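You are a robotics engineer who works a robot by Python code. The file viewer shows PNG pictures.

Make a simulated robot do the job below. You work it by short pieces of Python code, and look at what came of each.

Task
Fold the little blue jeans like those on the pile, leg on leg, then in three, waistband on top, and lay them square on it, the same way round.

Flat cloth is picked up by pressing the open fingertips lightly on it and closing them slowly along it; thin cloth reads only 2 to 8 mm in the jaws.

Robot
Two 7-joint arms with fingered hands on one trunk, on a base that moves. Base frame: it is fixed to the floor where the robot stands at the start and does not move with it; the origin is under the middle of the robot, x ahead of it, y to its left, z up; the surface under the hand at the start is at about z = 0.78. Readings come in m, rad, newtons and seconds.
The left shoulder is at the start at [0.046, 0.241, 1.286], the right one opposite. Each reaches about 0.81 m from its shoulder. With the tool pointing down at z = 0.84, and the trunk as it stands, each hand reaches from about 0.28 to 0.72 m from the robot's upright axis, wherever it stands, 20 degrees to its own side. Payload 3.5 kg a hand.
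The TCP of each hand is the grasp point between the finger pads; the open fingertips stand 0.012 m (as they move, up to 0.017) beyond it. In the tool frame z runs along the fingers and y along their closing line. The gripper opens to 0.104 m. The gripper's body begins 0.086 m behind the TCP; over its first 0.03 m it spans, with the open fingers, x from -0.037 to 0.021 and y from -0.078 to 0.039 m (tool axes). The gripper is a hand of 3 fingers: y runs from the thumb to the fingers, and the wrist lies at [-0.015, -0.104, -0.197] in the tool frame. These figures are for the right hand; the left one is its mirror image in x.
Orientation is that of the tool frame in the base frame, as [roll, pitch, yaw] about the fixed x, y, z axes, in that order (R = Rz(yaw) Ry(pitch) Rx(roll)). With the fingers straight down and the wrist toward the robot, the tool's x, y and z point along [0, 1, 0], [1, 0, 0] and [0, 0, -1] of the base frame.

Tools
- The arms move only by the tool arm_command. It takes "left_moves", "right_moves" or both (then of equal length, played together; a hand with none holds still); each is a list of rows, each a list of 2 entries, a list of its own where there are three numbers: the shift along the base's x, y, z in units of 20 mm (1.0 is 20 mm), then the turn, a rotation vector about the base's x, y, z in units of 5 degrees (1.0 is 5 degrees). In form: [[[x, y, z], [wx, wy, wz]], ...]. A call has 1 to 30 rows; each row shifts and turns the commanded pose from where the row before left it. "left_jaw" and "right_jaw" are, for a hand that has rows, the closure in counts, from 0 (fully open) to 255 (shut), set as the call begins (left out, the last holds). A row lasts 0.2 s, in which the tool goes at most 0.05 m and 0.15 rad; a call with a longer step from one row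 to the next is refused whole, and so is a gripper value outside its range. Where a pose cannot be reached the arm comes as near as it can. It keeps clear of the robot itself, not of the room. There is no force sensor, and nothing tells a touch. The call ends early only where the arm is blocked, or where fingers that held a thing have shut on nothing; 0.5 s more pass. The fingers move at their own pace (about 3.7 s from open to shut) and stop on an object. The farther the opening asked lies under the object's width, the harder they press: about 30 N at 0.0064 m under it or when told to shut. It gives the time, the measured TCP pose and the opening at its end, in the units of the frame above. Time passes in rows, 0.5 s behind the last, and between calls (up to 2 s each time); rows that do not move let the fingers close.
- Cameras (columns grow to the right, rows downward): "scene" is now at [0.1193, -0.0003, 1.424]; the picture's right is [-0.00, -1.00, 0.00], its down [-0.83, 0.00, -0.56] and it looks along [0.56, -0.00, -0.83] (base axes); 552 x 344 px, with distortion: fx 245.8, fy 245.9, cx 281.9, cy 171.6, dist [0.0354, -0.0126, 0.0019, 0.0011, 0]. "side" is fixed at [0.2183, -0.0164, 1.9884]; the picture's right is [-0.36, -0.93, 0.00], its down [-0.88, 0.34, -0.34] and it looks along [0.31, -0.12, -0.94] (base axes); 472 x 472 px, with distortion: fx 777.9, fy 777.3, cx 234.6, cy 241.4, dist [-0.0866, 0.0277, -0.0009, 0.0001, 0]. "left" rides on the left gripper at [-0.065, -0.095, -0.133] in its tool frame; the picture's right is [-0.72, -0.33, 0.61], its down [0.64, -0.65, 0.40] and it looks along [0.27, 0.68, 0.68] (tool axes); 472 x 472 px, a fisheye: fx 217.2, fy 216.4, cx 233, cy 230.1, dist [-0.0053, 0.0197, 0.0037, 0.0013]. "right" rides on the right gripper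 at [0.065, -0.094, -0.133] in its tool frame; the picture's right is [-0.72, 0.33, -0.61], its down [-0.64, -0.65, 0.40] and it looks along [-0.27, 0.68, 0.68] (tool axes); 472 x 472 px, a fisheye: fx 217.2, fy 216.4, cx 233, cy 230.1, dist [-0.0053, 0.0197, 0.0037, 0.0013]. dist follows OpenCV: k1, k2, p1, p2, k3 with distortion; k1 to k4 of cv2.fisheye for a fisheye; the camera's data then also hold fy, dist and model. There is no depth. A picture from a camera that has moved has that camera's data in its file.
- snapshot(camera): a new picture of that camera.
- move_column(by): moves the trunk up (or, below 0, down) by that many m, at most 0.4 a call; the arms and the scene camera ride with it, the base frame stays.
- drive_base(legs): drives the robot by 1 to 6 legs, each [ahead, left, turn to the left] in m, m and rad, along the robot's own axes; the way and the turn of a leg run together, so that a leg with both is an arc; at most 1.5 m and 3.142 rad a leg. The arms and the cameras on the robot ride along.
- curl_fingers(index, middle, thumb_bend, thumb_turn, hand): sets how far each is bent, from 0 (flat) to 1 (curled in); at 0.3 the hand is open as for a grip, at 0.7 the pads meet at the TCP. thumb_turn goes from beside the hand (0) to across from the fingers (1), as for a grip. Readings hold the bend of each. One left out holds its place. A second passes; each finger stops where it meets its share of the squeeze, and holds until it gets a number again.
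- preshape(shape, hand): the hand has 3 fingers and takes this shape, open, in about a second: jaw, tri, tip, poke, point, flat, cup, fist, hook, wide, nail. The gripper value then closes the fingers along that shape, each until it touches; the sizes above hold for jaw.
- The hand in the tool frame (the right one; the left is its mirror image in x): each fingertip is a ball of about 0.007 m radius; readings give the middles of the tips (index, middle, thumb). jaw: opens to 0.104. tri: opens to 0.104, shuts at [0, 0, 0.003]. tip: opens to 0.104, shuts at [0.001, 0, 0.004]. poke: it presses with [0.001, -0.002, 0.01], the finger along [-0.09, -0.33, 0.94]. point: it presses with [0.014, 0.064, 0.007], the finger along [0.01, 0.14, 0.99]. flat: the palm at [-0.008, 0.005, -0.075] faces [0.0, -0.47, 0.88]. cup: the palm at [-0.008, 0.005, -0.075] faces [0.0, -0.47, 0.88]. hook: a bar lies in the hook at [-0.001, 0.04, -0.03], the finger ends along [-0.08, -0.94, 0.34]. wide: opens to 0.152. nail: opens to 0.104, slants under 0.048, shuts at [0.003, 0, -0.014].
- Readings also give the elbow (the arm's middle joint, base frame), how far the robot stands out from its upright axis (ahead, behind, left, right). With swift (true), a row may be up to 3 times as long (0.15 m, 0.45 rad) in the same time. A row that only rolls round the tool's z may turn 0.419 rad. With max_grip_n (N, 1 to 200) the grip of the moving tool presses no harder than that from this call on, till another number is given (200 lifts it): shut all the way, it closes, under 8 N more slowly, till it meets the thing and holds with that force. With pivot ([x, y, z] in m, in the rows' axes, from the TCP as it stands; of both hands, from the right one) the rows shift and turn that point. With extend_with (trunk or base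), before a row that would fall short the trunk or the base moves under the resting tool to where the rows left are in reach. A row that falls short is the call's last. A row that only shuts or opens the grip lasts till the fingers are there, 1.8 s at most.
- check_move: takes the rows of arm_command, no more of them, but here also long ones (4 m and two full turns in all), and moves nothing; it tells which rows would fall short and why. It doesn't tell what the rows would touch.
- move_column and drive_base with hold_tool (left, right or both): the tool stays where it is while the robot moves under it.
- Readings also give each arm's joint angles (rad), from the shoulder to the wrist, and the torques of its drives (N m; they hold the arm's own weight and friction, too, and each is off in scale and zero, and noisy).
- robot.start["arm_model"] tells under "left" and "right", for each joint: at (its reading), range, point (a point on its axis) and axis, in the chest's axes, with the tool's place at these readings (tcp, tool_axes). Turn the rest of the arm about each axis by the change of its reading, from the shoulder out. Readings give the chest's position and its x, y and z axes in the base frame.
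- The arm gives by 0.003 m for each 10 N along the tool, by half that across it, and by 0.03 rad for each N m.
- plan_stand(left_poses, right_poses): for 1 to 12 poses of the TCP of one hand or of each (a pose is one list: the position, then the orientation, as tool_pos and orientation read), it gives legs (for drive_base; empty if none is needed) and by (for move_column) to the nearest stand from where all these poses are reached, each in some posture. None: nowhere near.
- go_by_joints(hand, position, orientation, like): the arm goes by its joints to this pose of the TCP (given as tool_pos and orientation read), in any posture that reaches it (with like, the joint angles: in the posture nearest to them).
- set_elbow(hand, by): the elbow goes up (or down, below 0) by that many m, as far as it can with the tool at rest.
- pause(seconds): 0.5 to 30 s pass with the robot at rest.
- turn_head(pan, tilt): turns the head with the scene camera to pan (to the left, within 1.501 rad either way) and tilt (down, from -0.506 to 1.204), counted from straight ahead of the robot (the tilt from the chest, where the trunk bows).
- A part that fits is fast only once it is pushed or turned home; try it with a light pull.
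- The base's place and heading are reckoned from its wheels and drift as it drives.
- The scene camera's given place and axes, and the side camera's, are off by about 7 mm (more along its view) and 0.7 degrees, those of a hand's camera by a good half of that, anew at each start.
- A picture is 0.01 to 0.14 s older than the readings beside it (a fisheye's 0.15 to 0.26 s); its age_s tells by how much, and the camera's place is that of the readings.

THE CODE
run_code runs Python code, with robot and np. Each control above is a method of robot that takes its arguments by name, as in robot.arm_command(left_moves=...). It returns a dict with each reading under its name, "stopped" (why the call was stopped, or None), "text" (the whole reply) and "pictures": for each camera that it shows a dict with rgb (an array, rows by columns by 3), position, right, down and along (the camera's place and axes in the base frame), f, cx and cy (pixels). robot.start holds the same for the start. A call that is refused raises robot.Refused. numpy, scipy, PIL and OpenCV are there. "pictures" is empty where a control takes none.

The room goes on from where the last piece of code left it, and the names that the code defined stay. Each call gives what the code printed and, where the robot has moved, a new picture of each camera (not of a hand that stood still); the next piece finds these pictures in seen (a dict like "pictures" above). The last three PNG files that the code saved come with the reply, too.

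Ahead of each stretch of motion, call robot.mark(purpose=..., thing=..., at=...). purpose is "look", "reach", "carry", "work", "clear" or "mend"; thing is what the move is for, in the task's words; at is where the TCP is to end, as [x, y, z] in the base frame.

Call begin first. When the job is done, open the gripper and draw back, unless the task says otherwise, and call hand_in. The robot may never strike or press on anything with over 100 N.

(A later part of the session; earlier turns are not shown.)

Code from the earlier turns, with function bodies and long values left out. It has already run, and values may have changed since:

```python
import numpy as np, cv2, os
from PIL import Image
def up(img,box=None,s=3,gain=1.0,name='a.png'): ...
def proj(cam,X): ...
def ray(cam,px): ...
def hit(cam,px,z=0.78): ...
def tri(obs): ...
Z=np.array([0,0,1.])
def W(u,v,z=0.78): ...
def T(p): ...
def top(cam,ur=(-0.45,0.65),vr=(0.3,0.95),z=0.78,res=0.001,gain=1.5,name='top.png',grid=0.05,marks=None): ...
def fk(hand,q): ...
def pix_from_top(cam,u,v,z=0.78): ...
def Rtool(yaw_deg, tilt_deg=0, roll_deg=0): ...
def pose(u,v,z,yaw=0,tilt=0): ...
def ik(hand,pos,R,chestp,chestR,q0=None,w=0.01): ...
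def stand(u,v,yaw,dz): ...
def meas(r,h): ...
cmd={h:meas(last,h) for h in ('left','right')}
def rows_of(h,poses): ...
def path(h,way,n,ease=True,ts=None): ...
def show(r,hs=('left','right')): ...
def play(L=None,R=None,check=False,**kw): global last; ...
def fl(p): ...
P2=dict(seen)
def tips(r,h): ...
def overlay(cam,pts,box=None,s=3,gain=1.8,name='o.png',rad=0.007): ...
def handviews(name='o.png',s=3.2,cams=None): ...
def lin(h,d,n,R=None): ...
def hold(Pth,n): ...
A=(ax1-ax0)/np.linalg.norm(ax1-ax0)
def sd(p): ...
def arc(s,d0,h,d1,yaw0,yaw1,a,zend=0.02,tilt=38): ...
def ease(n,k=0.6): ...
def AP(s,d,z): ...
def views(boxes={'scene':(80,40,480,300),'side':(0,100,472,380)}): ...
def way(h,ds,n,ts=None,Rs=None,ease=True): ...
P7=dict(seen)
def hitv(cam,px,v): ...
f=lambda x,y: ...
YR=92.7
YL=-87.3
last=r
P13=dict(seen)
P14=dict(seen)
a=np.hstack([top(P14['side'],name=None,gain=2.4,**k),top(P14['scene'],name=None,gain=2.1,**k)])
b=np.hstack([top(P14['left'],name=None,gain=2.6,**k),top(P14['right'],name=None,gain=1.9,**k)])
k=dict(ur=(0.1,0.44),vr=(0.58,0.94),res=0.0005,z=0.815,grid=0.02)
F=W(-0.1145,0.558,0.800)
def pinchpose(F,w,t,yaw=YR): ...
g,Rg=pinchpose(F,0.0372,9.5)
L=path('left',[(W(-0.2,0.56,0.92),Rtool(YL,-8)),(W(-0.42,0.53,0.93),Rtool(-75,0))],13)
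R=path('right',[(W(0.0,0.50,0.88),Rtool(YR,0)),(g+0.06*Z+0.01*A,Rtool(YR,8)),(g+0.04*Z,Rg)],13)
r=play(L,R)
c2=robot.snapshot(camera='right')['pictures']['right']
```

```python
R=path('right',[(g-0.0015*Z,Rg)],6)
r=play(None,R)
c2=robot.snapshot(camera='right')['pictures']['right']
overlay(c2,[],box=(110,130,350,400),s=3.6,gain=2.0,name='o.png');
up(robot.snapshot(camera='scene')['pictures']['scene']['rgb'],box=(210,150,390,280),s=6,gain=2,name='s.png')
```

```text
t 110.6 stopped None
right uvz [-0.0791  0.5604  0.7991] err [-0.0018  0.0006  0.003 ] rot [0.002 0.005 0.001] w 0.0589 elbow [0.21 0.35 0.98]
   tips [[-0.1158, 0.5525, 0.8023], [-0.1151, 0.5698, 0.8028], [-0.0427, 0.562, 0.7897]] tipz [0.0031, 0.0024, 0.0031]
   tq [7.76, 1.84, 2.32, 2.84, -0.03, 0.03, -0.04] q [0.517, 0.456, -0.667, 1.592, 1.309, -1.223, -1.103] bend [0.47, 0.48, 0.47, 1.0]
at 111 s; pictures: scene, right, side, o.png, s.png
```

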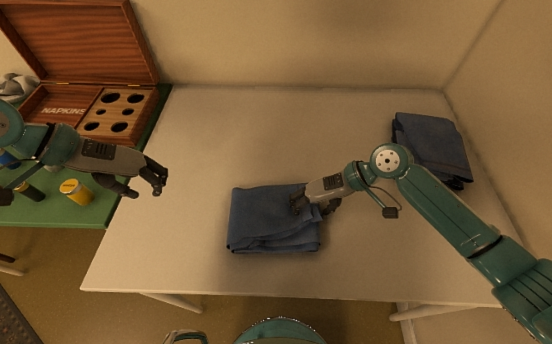

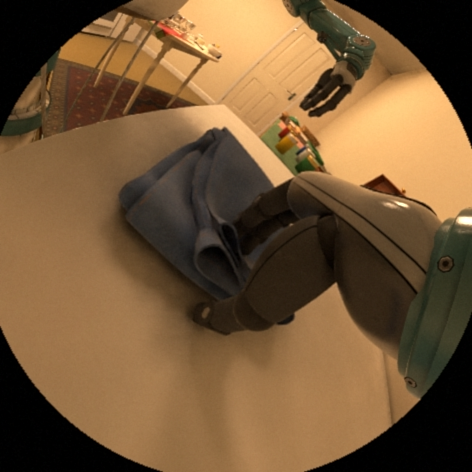

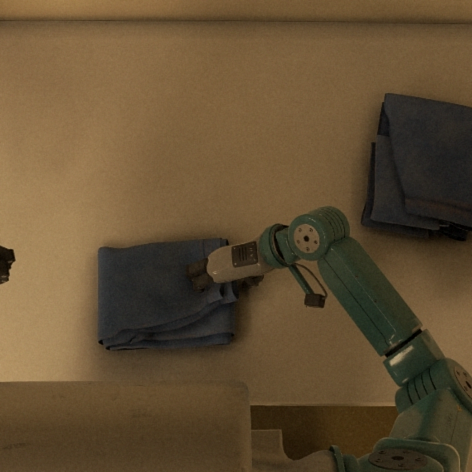

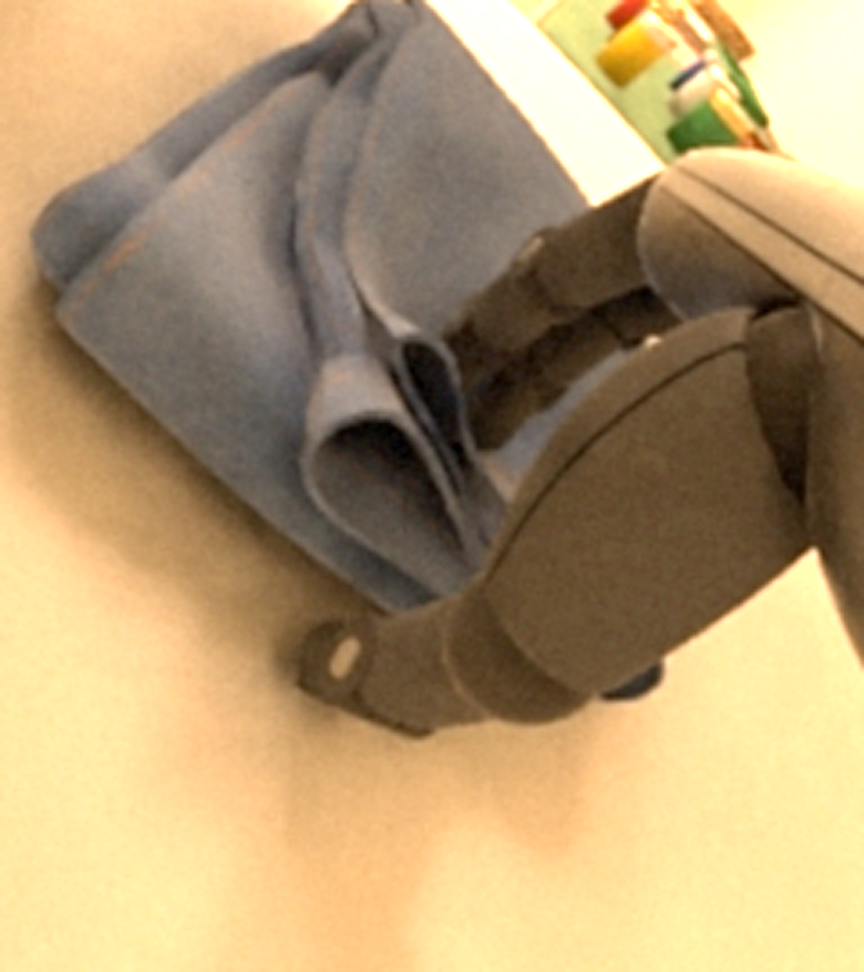

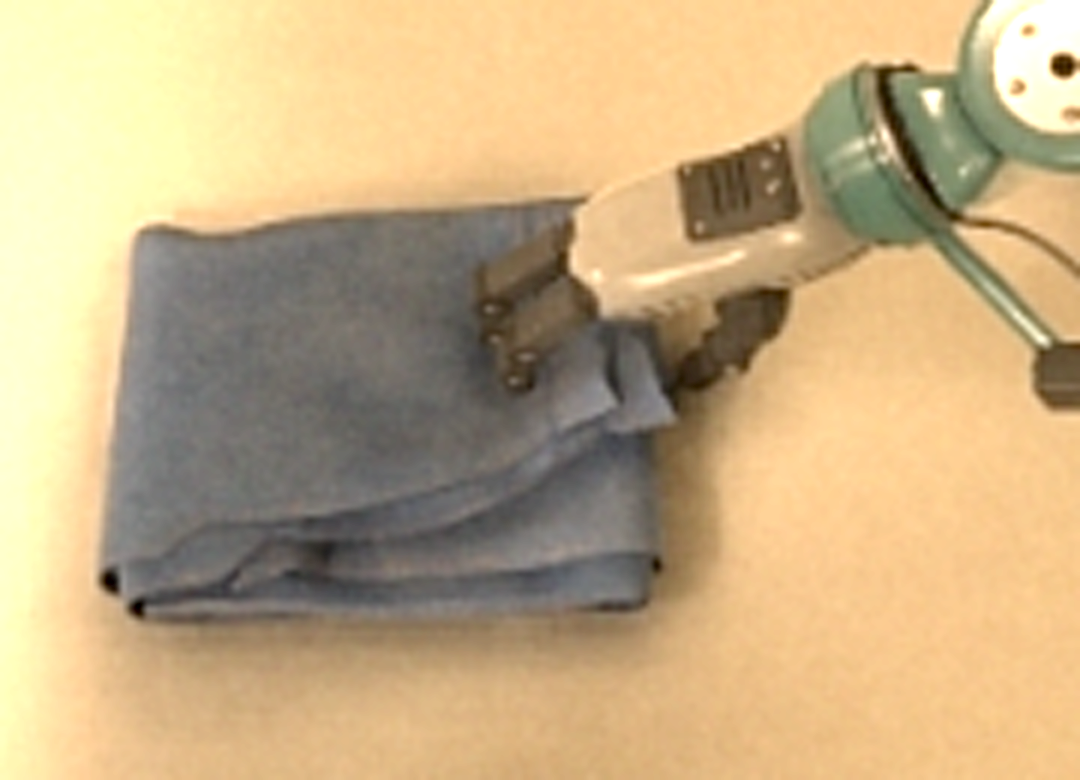

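```python
robot.mark(purpose='carry',thing='folded little blue jeans',at=fl(W(0.265,0.697,0.85)))
F=W(-0.1145,0.558,0.8)
R=[]
for i in range(1,10):
    dist=max(0.074-0.0056*i,0.025); t=min(30,np.degrees(np.arcsin(0.0135/dist)))
    R.append(pinchpose(F-0.0005*Z,dist/2,t))
r=play(None,hold(R,3),right_jaw=255,max_grip_n=30)
c2=robot.snapshot(camera='right')['pictures']['right']
overlay(c2,[],box=(90,110,350,400),s=3.6,gain=2.0,name='o.png');
up(robot.snapshot(camera='scene')['pictures']['scene']['rgb'],box=(210,150,390,280),s=6,gain=2,name='s.png')
```

```text
t 113.5 stopped None
right uvz [-0.102   0.5599  0.8015] err [-0.0003  0.0013  0.005 ] rot [ 0.002 -0.007 -0.002] w 0.0139 elbow [0.19 0.33 0.96]
   tips [[-0.1103, 0.553, 0.8022], [-0.1103, 0.5704, 0.8019], [-0.0853, 0.5609, 0.7895]] tipz [0.0036, 0.0035, 0.0022]
   tq [5.16, 2.82, 0.79, 1.35, -0.8, -0.08, -0.07] q [0.428, 0.382, -0.525, 1.407, 1.635, -1.199, -1.466] bend [0.7, 0.7, 0.58, 1.0]
at 114 s; pictures: scene, right, side, o.png, s.png
```

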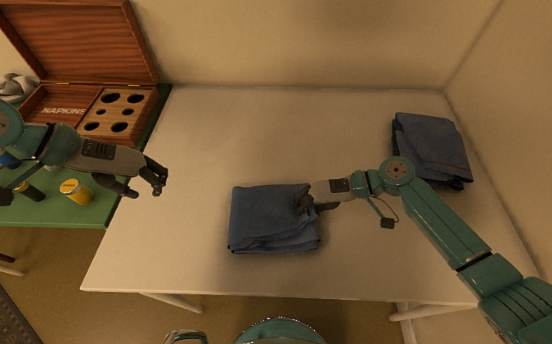

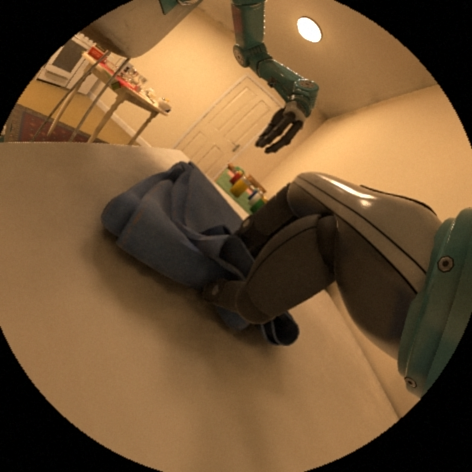

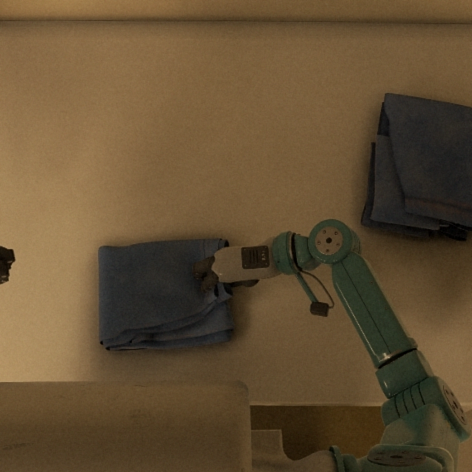

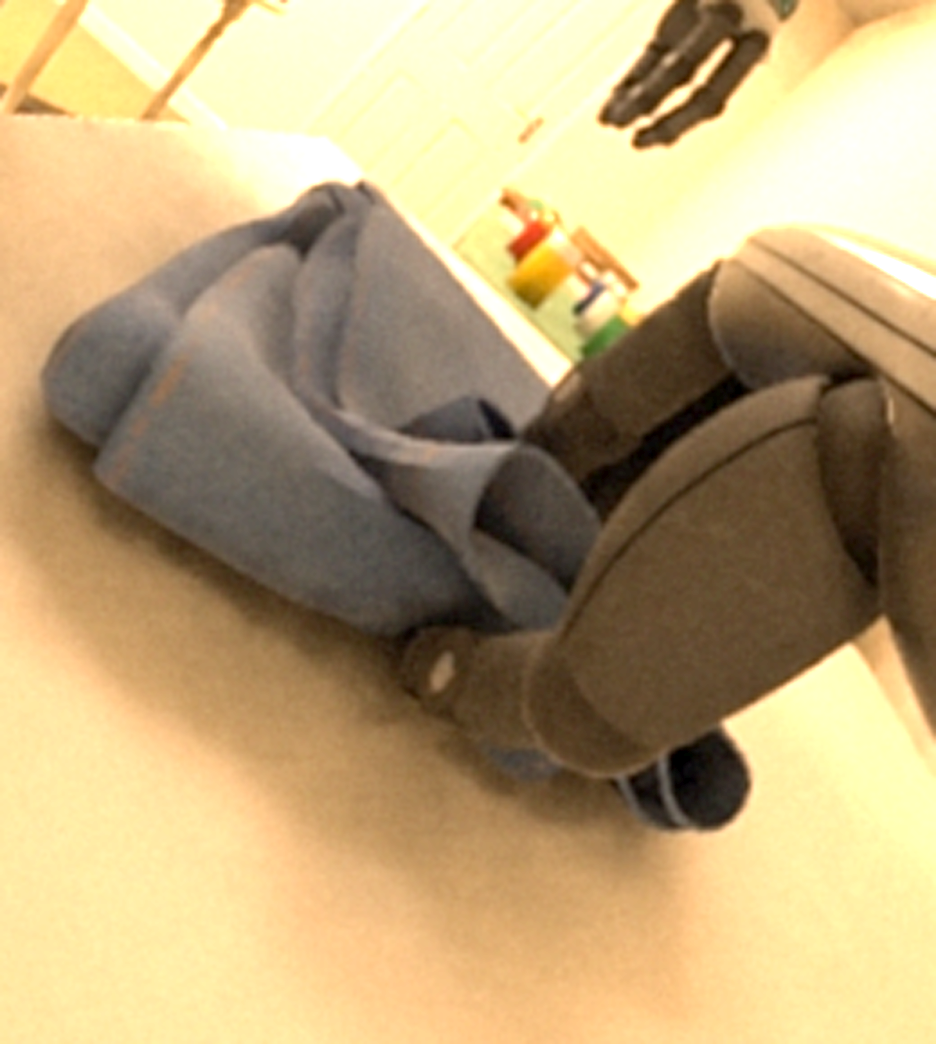

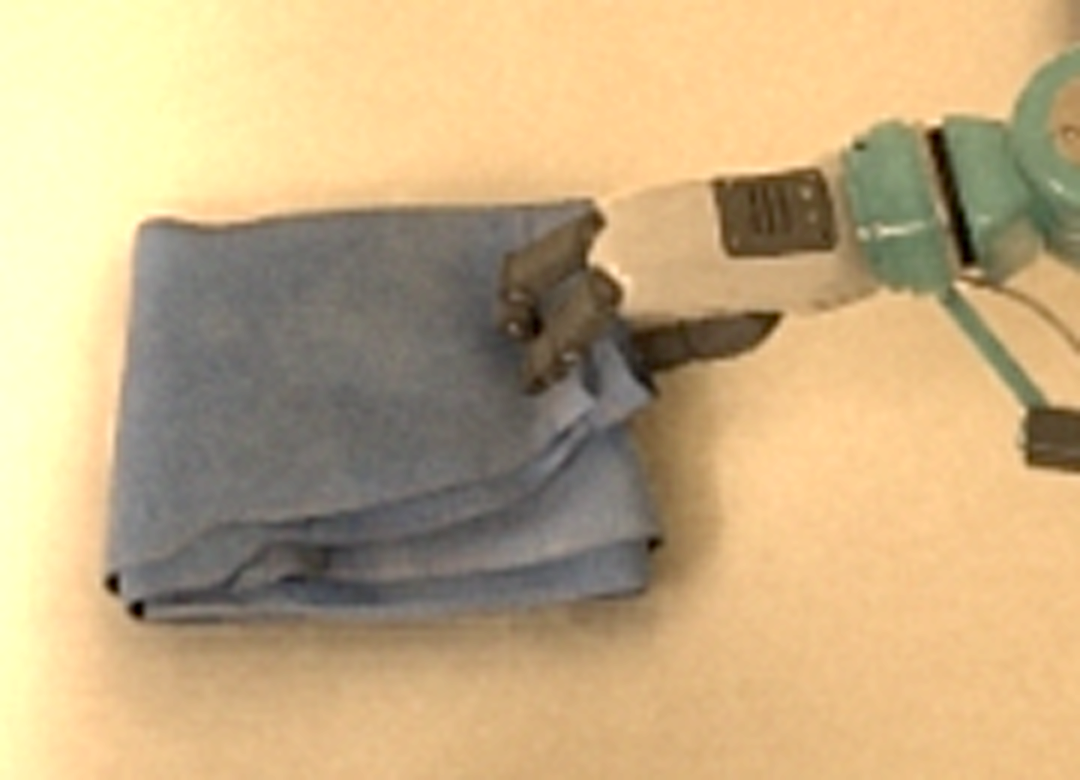

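```python
R=way('right',[0.012*Z,0.08*Z-0.02*A],9,ts=[0,0.4,1])
r=play(None,R)
c2=robot.snapshot(camera='right')['pictures']['right']
overlay(c2,[],box=(60,110,350,440),s=3.2,gain=2.0,name='o.png');
up(robot.snapshot(camera='scene')['pictures']['scene']['rgb'],box=(210,130,390,280),s=6,gain=2,name='s.png')
```

```text
t 116.6 stopped None
right uvz [-0.1226  0.5583  0.8766] err [-0.0008  0.0006  0.0001] rot [ 0.003 -0.007 -0.002] w 0.0 elbow [0.2  0.34 0.97]
   tips [[-0.1284, 0.5512, 0.8744], [-0.1305, 0.5685, 0.8737], [-0.1071, 0.5581, 0.864]] tipz [0.0049, 0.0062, 0.0033]
   tq [10.44, 0.62, 3.6, 4.98, 1.02, 0.27, 0.1] q [0.469, 0.415, -0.532, 1.656, 1.578, -1.199, -1.18] bend [0.69, 0.7, 0.6, 1.0]
at 117 s; pictures: scene, right, side, o.png, s.png
```

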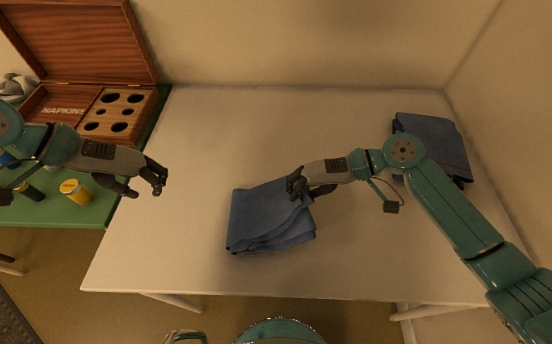

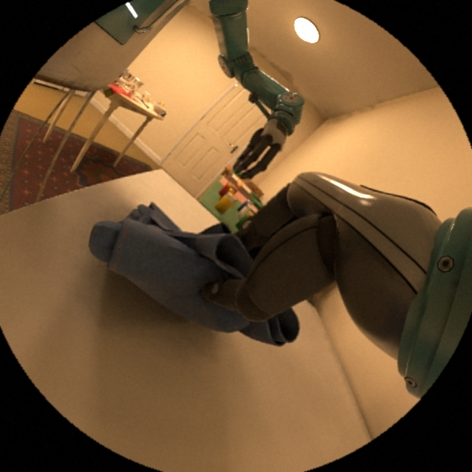

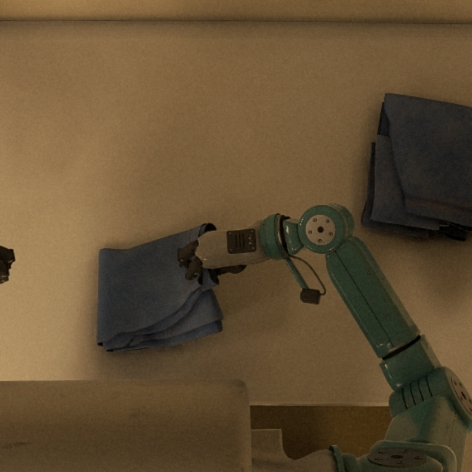

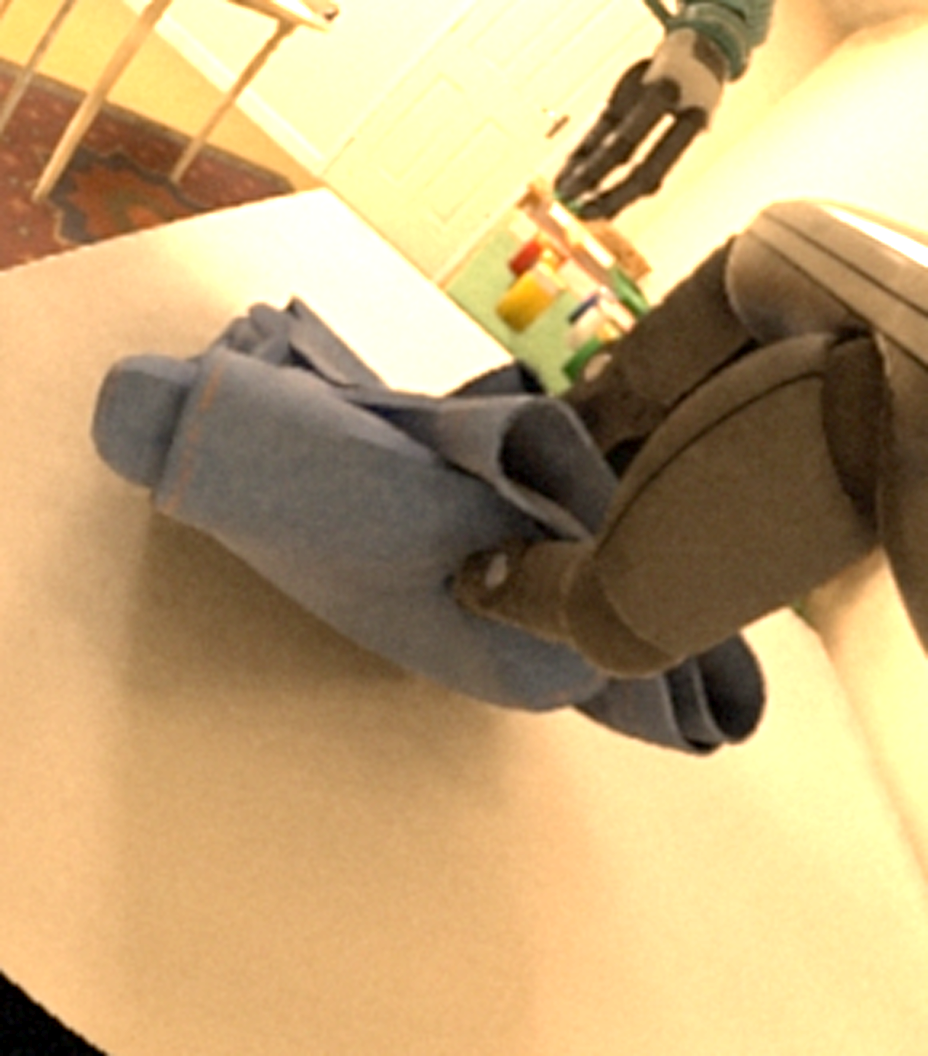

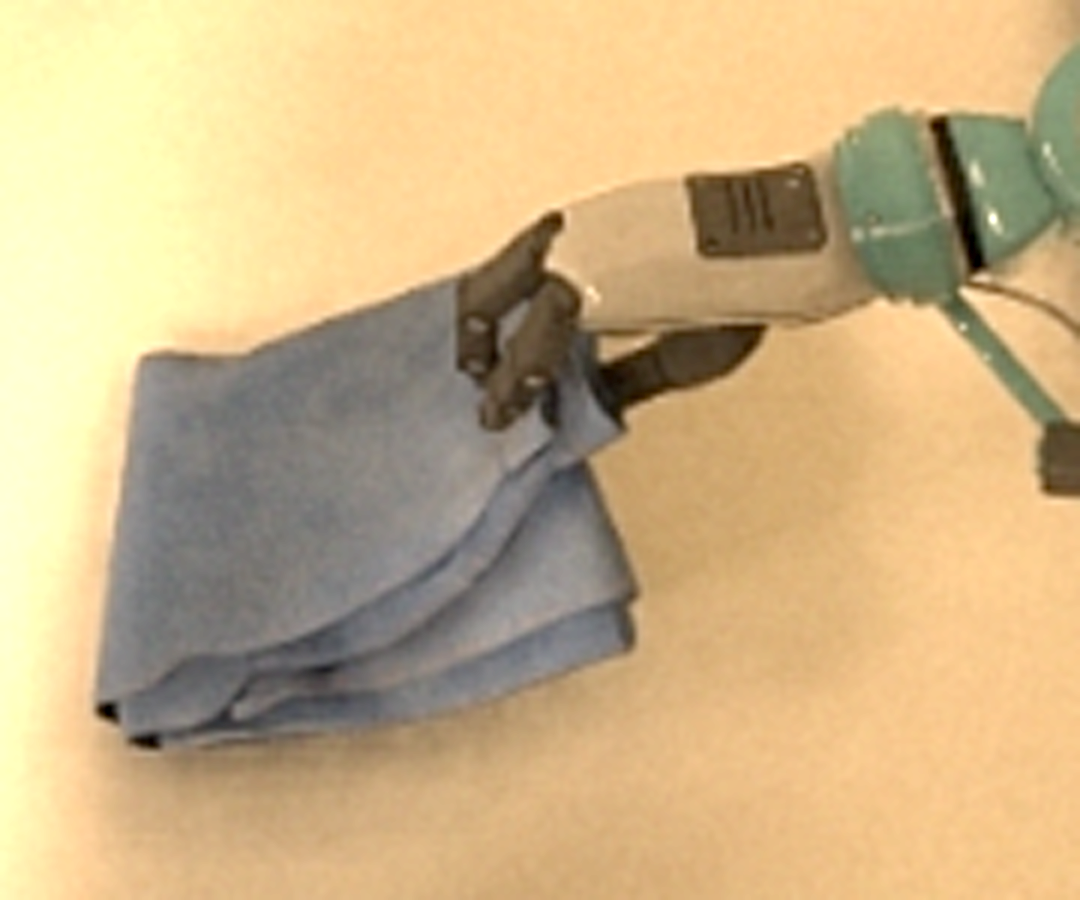

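```python
R=path('right',[(W(-0.14,0.558,0.95),Rtool(YR,30)),(W(-0.135,0.565,1.01),Rtool(YR-3,30)),(W(-0.09,0.60,1.045),Rtool(60,30))],17)
print(robot.check_move(right_moves=rows_of('right',R))['text'])
r=play(None,R); print(r['stands out'])
c2=robot.snapshot(camera='right')['pictures']['right']
overlay(c2,[],box=(60,110,350,440),s=3.0,gain=2.0,name='o.png');
up(robot.snapshot(camera='scene')['pictures']['scene']['rgb'],box=(210,60,420,260),s=5,gain=2,name='s.png')
up(robot.snapshot(camera='left')['pictures']['left']['rgb'],box=(140,20,330,230),s=5,gain=2.5,name='l.png')
```

```text
every row is in reach
right fingertips at the last pose, as now bent (base frame): [[0.592, -0.125, 1.042], [0.604, -0.138, 1.042], [0.579, -0.143, 1.032]]
t 120.5 stopped None
right uvz [-0.0911  0.6008  1.0445] err [-0.0011  0.0007 -0.0005] rot [-0.001 -0.002 -0.   ] w 0.0 elbow [0.23 0.35 1.  ]
   tips [[-0.0967, 0.5975, 1.0415], [-0.0919, 0.6142, 1.0418], [-0.0761, 0.5953, 1.031]] tipz [0.0042, 0.006, 0.0039]
   tq [10.35, 2.37, 4.69, 4.2, 0.33, 1.23, 0.13] q [0.56, 0.536, -0.384, 2.208, 1.086, -1.122, -0.171] bend [0.7, 0.7, 0.62, 1.0]
[0.48, 0.24, 0.59, 0.46]
at 122 s; pictures: scene, right, side, o.png, s.png, l.png
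```

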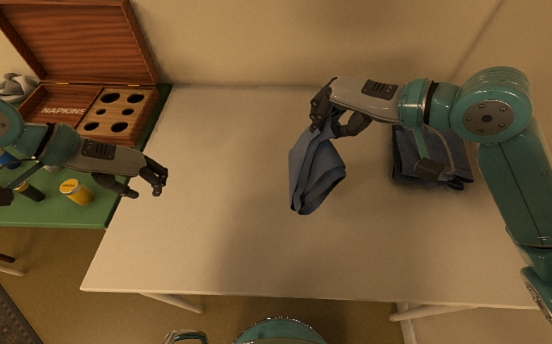

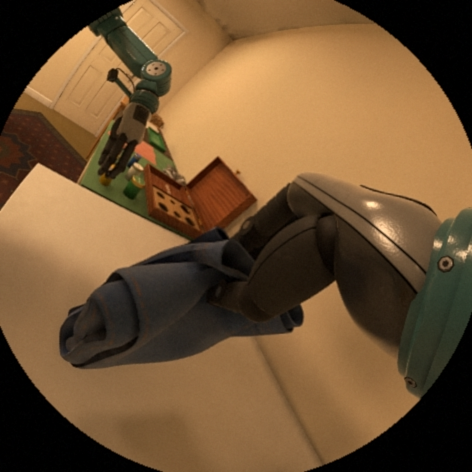

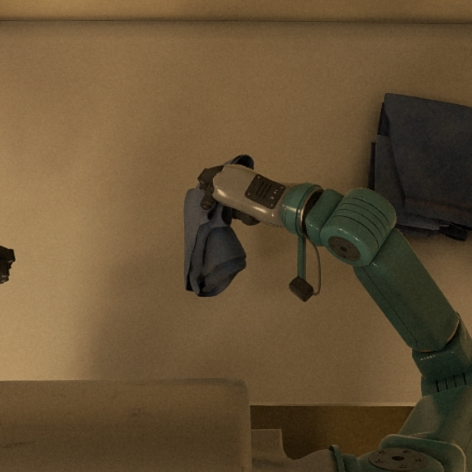

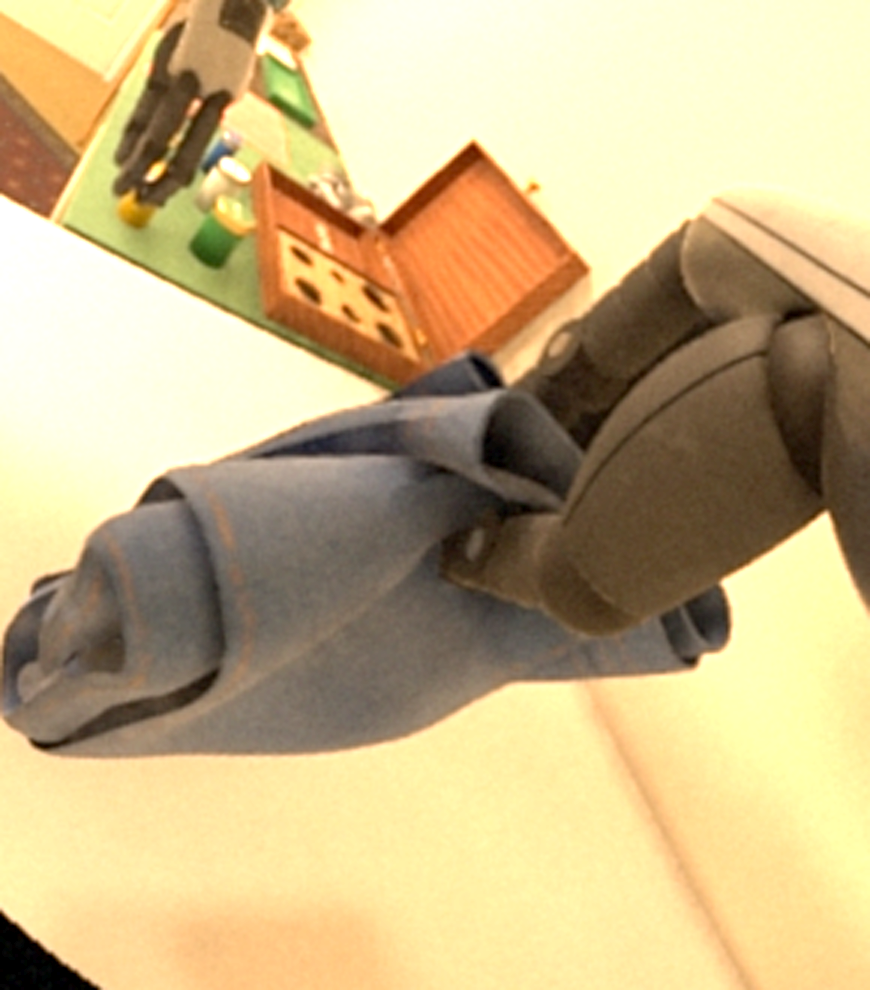

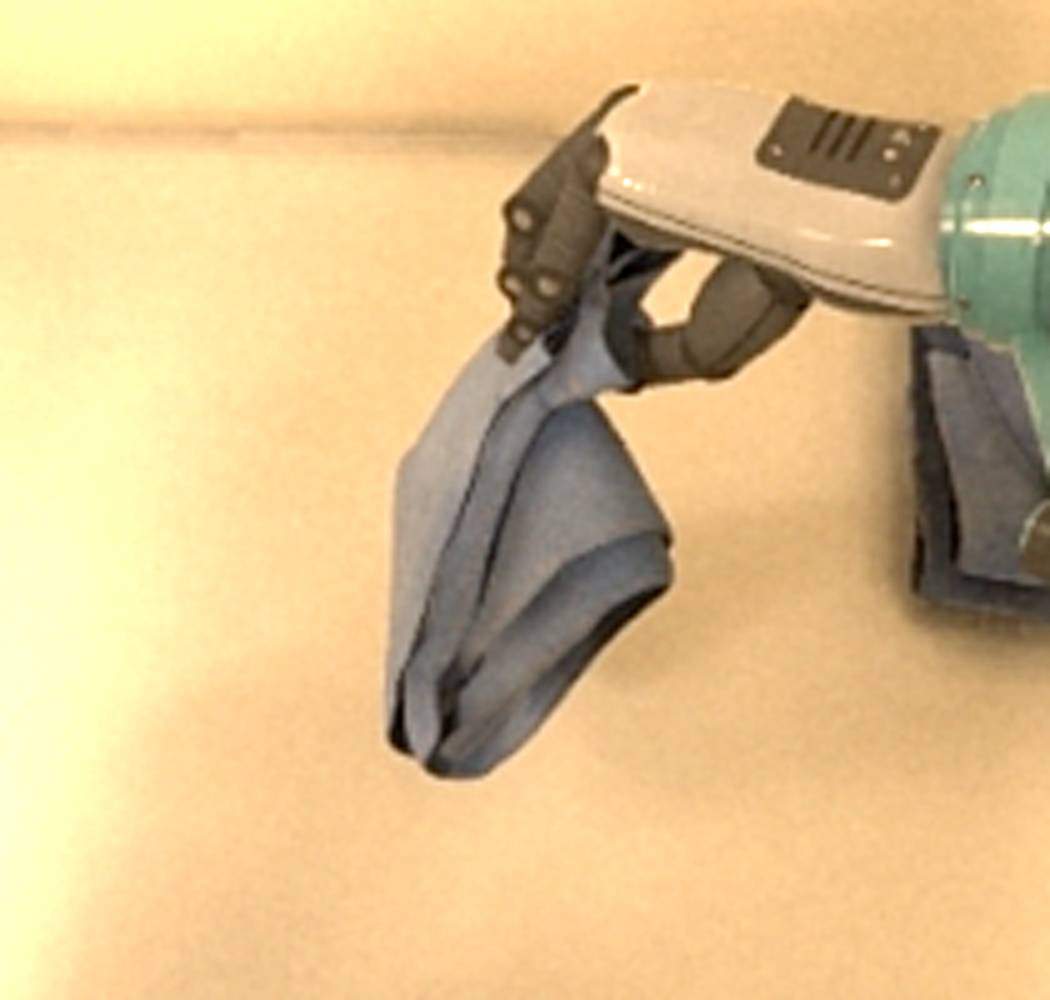

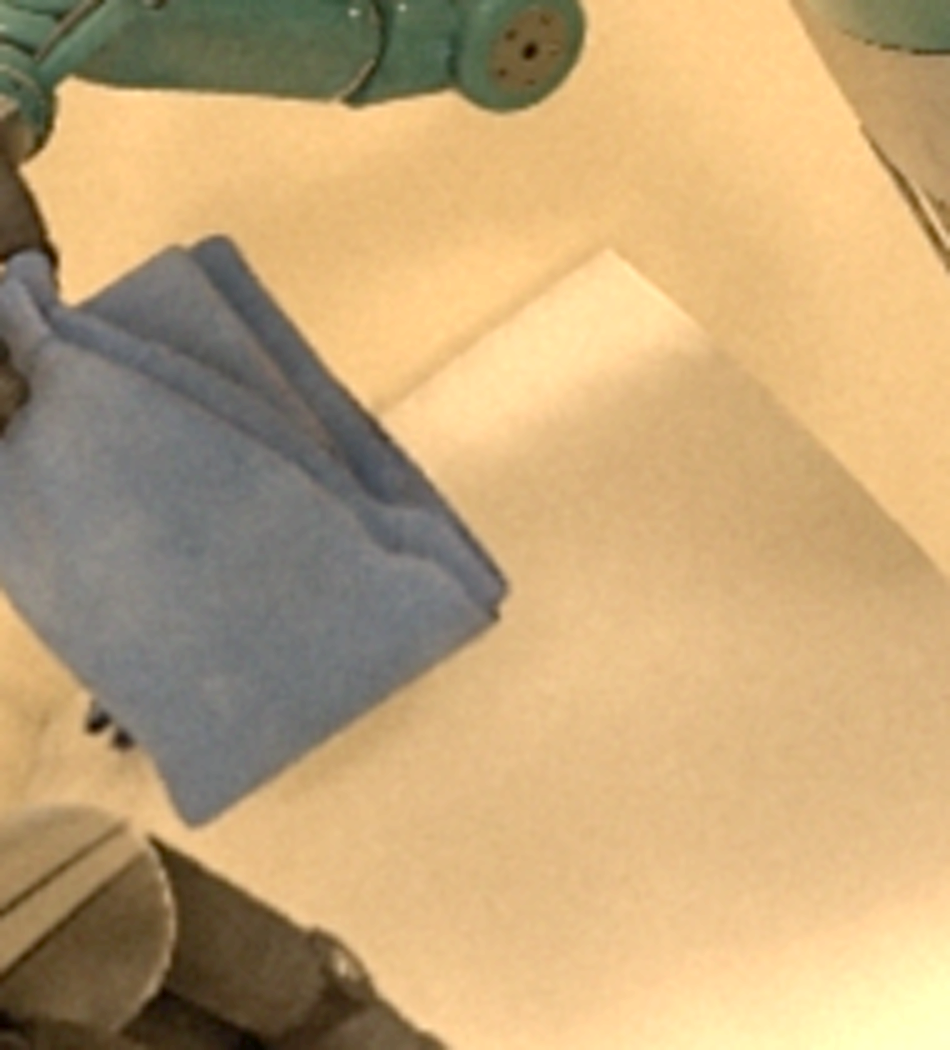

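```python
P15=dict(seen); P15['left']=robot.snapshot(camera='left')['pictures']['left']
p,Rm=meas(last,'right'); hd=Rtool(60,0)[:,1]; lf=Rtool(60,0)[:,0]
for n,o in {'B outer':[(P15['left'],(238.9,142.9)),(P15['scene'],(289.1,209.1)),(P15['side'],(186,290))],'B inner':[(P15['left'],(178.9,184.7)),(P15['scene'],(289.5,152.5)),(P15['side'],(187,190))],
 'A outer':[(P15['left'],(175,69.5)),(P15['scene'],(343.5,167.5)),(P15['side'],(245,257))]}.items():
    X,e=tri(o); print(n,np.round(T(X),3),'ahead,left,up',np.round([(X-p)@hd,(X-p)@lf,X[2]-p[2]],3),e)
up(P15['side']['rgb'],box=(150,130,330,320),s=5,gain=2.4,name='s.png')
# pile heights
for n,o in {'far-left top':[(P7['side'],(386,94)),(P7['scene'],(80+1014/3.2-.5,40+232/3.2-.5)),(P7['right'],(1030/5-.5,120+775/5-.5)),(P2['right'],(304,300))],
 }.items():
    X,e=tri(o[:3]); print(n,np.round(T(X),3),e)
```

```text
B outer [-0.137  0.53   0.863] ahead,left,up [ 0.005  0.085 -0.182] [array([-0. ,  0.4]), array([ 0.2, -1.4]), array([-0.1,  2.3])]
B inner [-0.137  0.687  0.871] ahead,left,up [ 0.083 -0.052 -0.174] [array([-0.3,  1. ]), array([-0.1, -1.8]), array([1.1, 3.7])]
A outer [-0.051  0.528  1.032] ahead,left,up [-0.071  0.043 -0.012] [array([ 2.6, -0.4]), array([ 0.1, -3.4]), array([-0.5,  0.6])]
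far-left top [0.198 0.893 0.82 ] [array([1. , 1.4]), array([-2.2, -0.6]), array([1.5, 0.6])]
at 125 s; pictures: s.png
```

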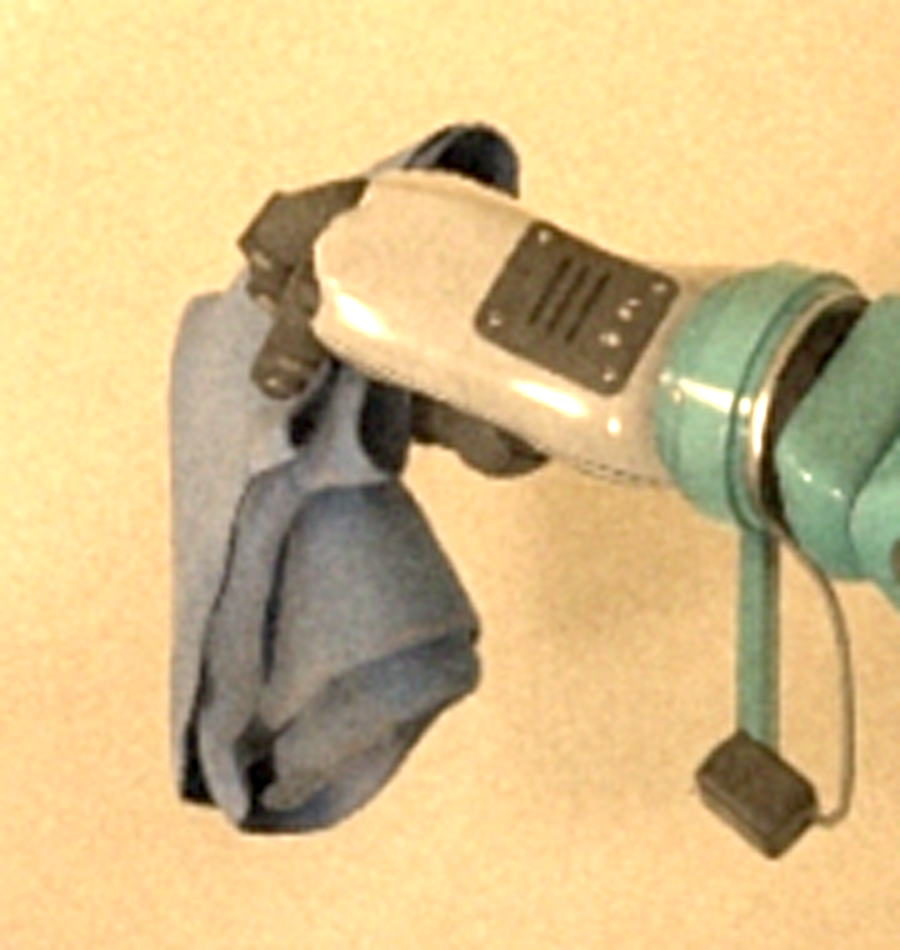

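```python
R=path('right',[(W(0.03,0.69,1.055),Rtool(20,30)),(W(0.16,0.775,1.058),Rtool(-15,30)),(W(0.25,0.825,1.05),Rtool(-33,30))],24)
Rx=R+[(W(0.265,0.831,1.005),Rtool(-35,30)),(W(0.265,0.75,0.93),Rtool(-20,38)),(W(0.264,0.697,0.845),Rtool(-9.5,40))]
print(robot.check_move(right_moves=rows_of('right',Rx))['text'])
cp=np.array(last['chest position']); cR=np.array(last['chest axes']).T; q=np.array(last['right_joint angles'])
for pp,RR in Rx[::3]+Rx[-3:]:
    q,e,er,pts=ik('right',pp,RR,cp,cR,q0=q,w=0.02); print(np.round(T(pp),2),np.round(q,2),round(e,3),'elb',np.round(T(pts[3]),2))
c=robot.snapshot(camera='side')['pictures']['side']; up(c['rgb'],box=(150,130,330,320),s=5,gain=2.4,name='s.png')
```

```text
every row is in reach
right fingertips at the last pose, as now bent (base frame): [[0.56, -0.496, 0.843], [0.555, -0.512, 0.844], [0.541, -0.494, 0.83]]
[-0.08  0.6   1.05] [ 0.55  0.54 -0.37  2.22  1.06 -1.12 -0.15] 0.0 elb [0.24 0.35 1.  ]
[-0.06  0.62  1.05] [ 0.52  0.54 -0.32  2.24  0.93 -1.13 -0.04] 0.0 elb [0.24 0.34 0.99]
[-0.02  0.65  1.05] [ 0.5   0.53 -0.25  2.25  0.73 -1.18  0.1 ] 0.0 elb [0.23 0.34 0.99]
[0.03 0.69 1.05] [ 0.5   0.48 -0.21  2.22  0.5  -1.24  0.23] 0.0 elb [0.22 0.34 0.99]
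[0.08 0.72 1.06] [ 0.54  0.44 -0.18  2.14  0.27 -1.29  0.34] 0.0 elb [0.21 0.36 0.99]
[0.13 0.76 1.06] [ 0.62  0.4  -0.17  2.    0.06 -1.32  0.44] 0.0 elb [0.2  0.37 0.99]
[0.19 0.79 1.06] [ 0.7   0.38 -0.16  1.82 -0.1  -1.31  0.52] 0.0 elb [0.2  0.39 1.01]
[0.23 0.81 1.05] [ 0.77  0.37 -0.16  1.64 -0.21 -1.27  0.59] 0.0 elb [0.19 0.41 1.02]
[0.27 0.83 1.  ] [ 0.77  0.36 -0.15  1.45 -0.32 -1.14  0.72] 0.0 elb [0.19 0.41 1.02]
[0.27 0.83 1.  ] [ 0.77  0.36 -0.15  1.45 -0.32 -1.14  0.72] 0.0 elb [0.19 0.41 1.02]
[0.27 0.75 0.93] [ 0.25  0.52 -0.05  1.76 -0.23 -0.74  0.78] 0.0 elb [0.24 0.28 0.97]
[0.26 0.7  0.84] [-0.01  0.52  0.03  1.66 -0.26 -0.28  0.81] 0.0 elb [0.24 0.21 0.96]
at 125 s; pictures: scene, side, s.png
```

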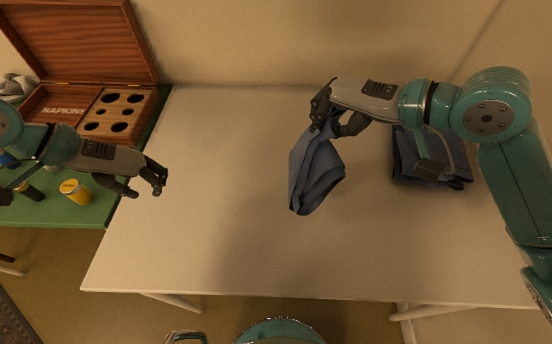

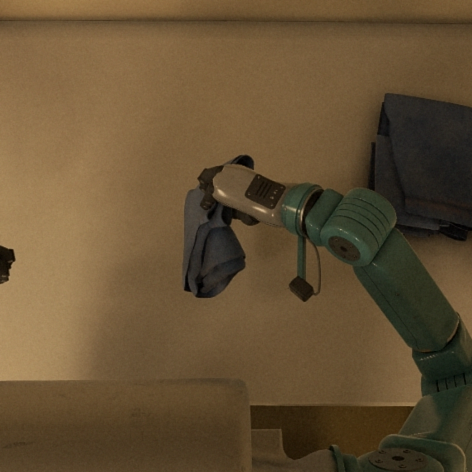

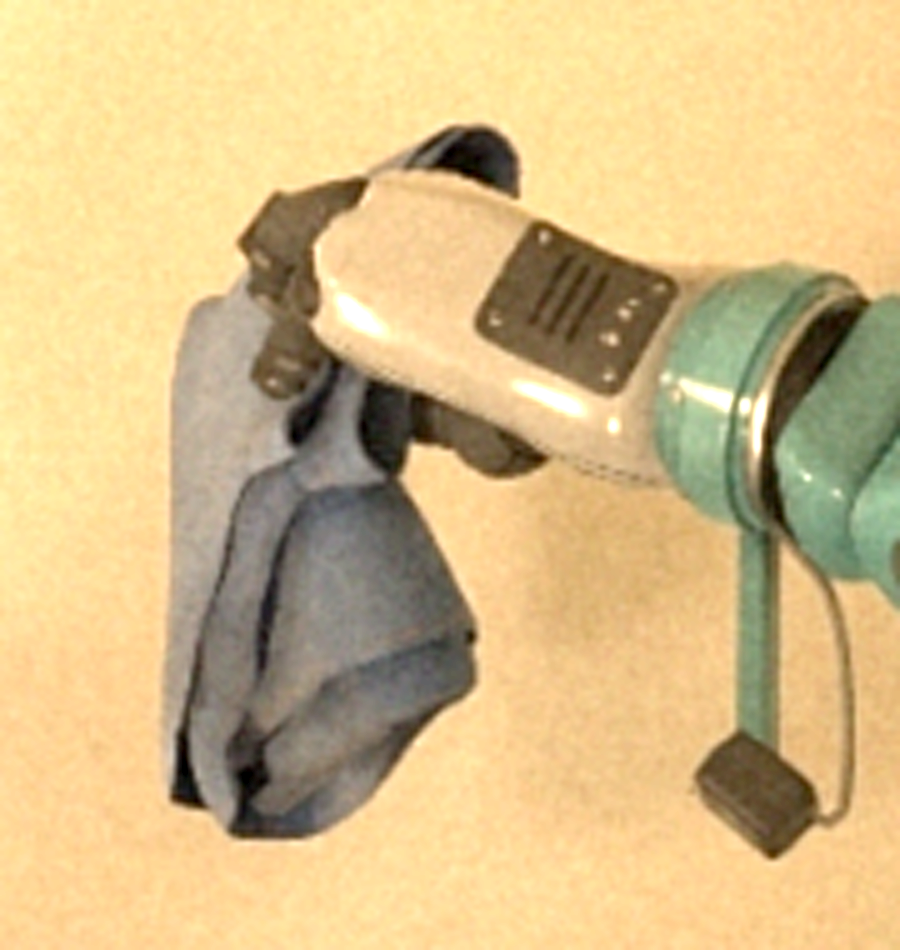

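```python
r=play(None,R); print(r['stands out'])
```

```text
t 129.9 stopped None
right uvz [0.2489 0.8253 1.0501] err [-0.0011  0.0002  0.0001] rot [-0.003  0.005 -0.001] w 0.0 elbow [0.19 0.42 1.03]
   tips [[0.2433, 0.8282, 1.0476], [0.2629, 0.8249, 1.0466], [0.2506, 0.8033, 1.0394]] tipz [0.0019, 0.0066, 0.0006]
   tq [16.23, 2.95, 2.11, 5.76, -0.66, 0.86, 0.12] q [0.817, 0.356, -0.145, 1.55, -0.265, -1.255, 0.625] bend [0.72, 0.7, 0.62, 1.0]
[0.69, 0.24, 0.59, 0.44]
at 130 s; pictures: scene, right, side
```

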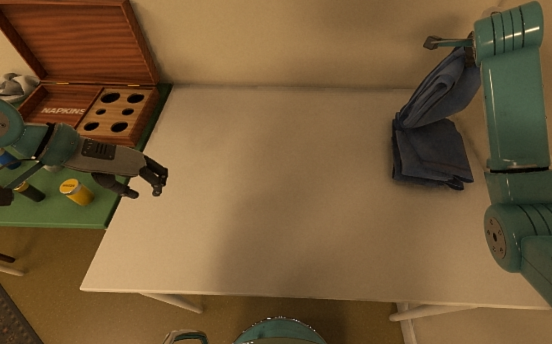

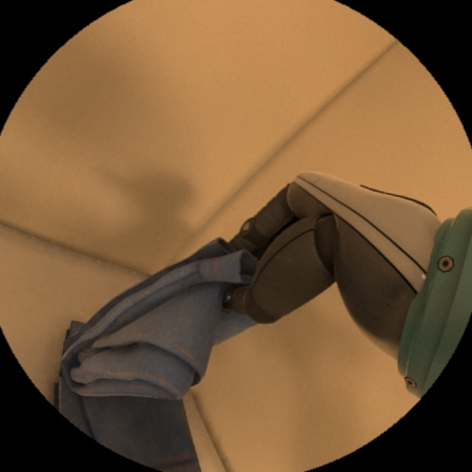

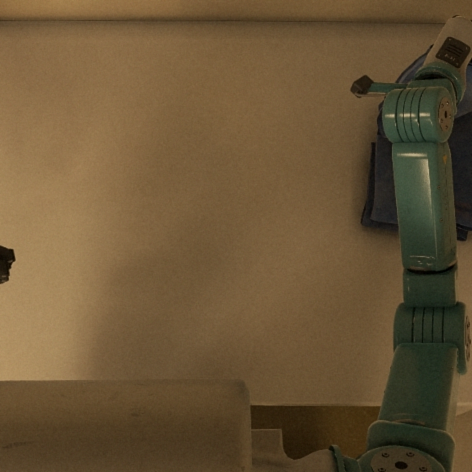

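```python
P16={k:robot.snapshot(camera=k)['pictures'][k] for k in ('scene','side','left','right')}
up(P16['scene']['rgb'],box=(370,20,540,210),s=5.5,gain=2.2,name='s.png')
up(P16['right']['rgb'],box=(0,150,330,472),s=3.2,gain=2.0,name='r.png')
a=overlay(P16['left'],[],box=(100,70,220,200),s=6,gain=2.6,name=None); b=overlay(P16['side'],[],box=(342,50,472,180),s=6,gain=2.6,name=None)
Image.fromarray(np.hstack([a,b])).save('l.png')
```

```text
at 133 s; pictures: s.png, r.png, l.png
```

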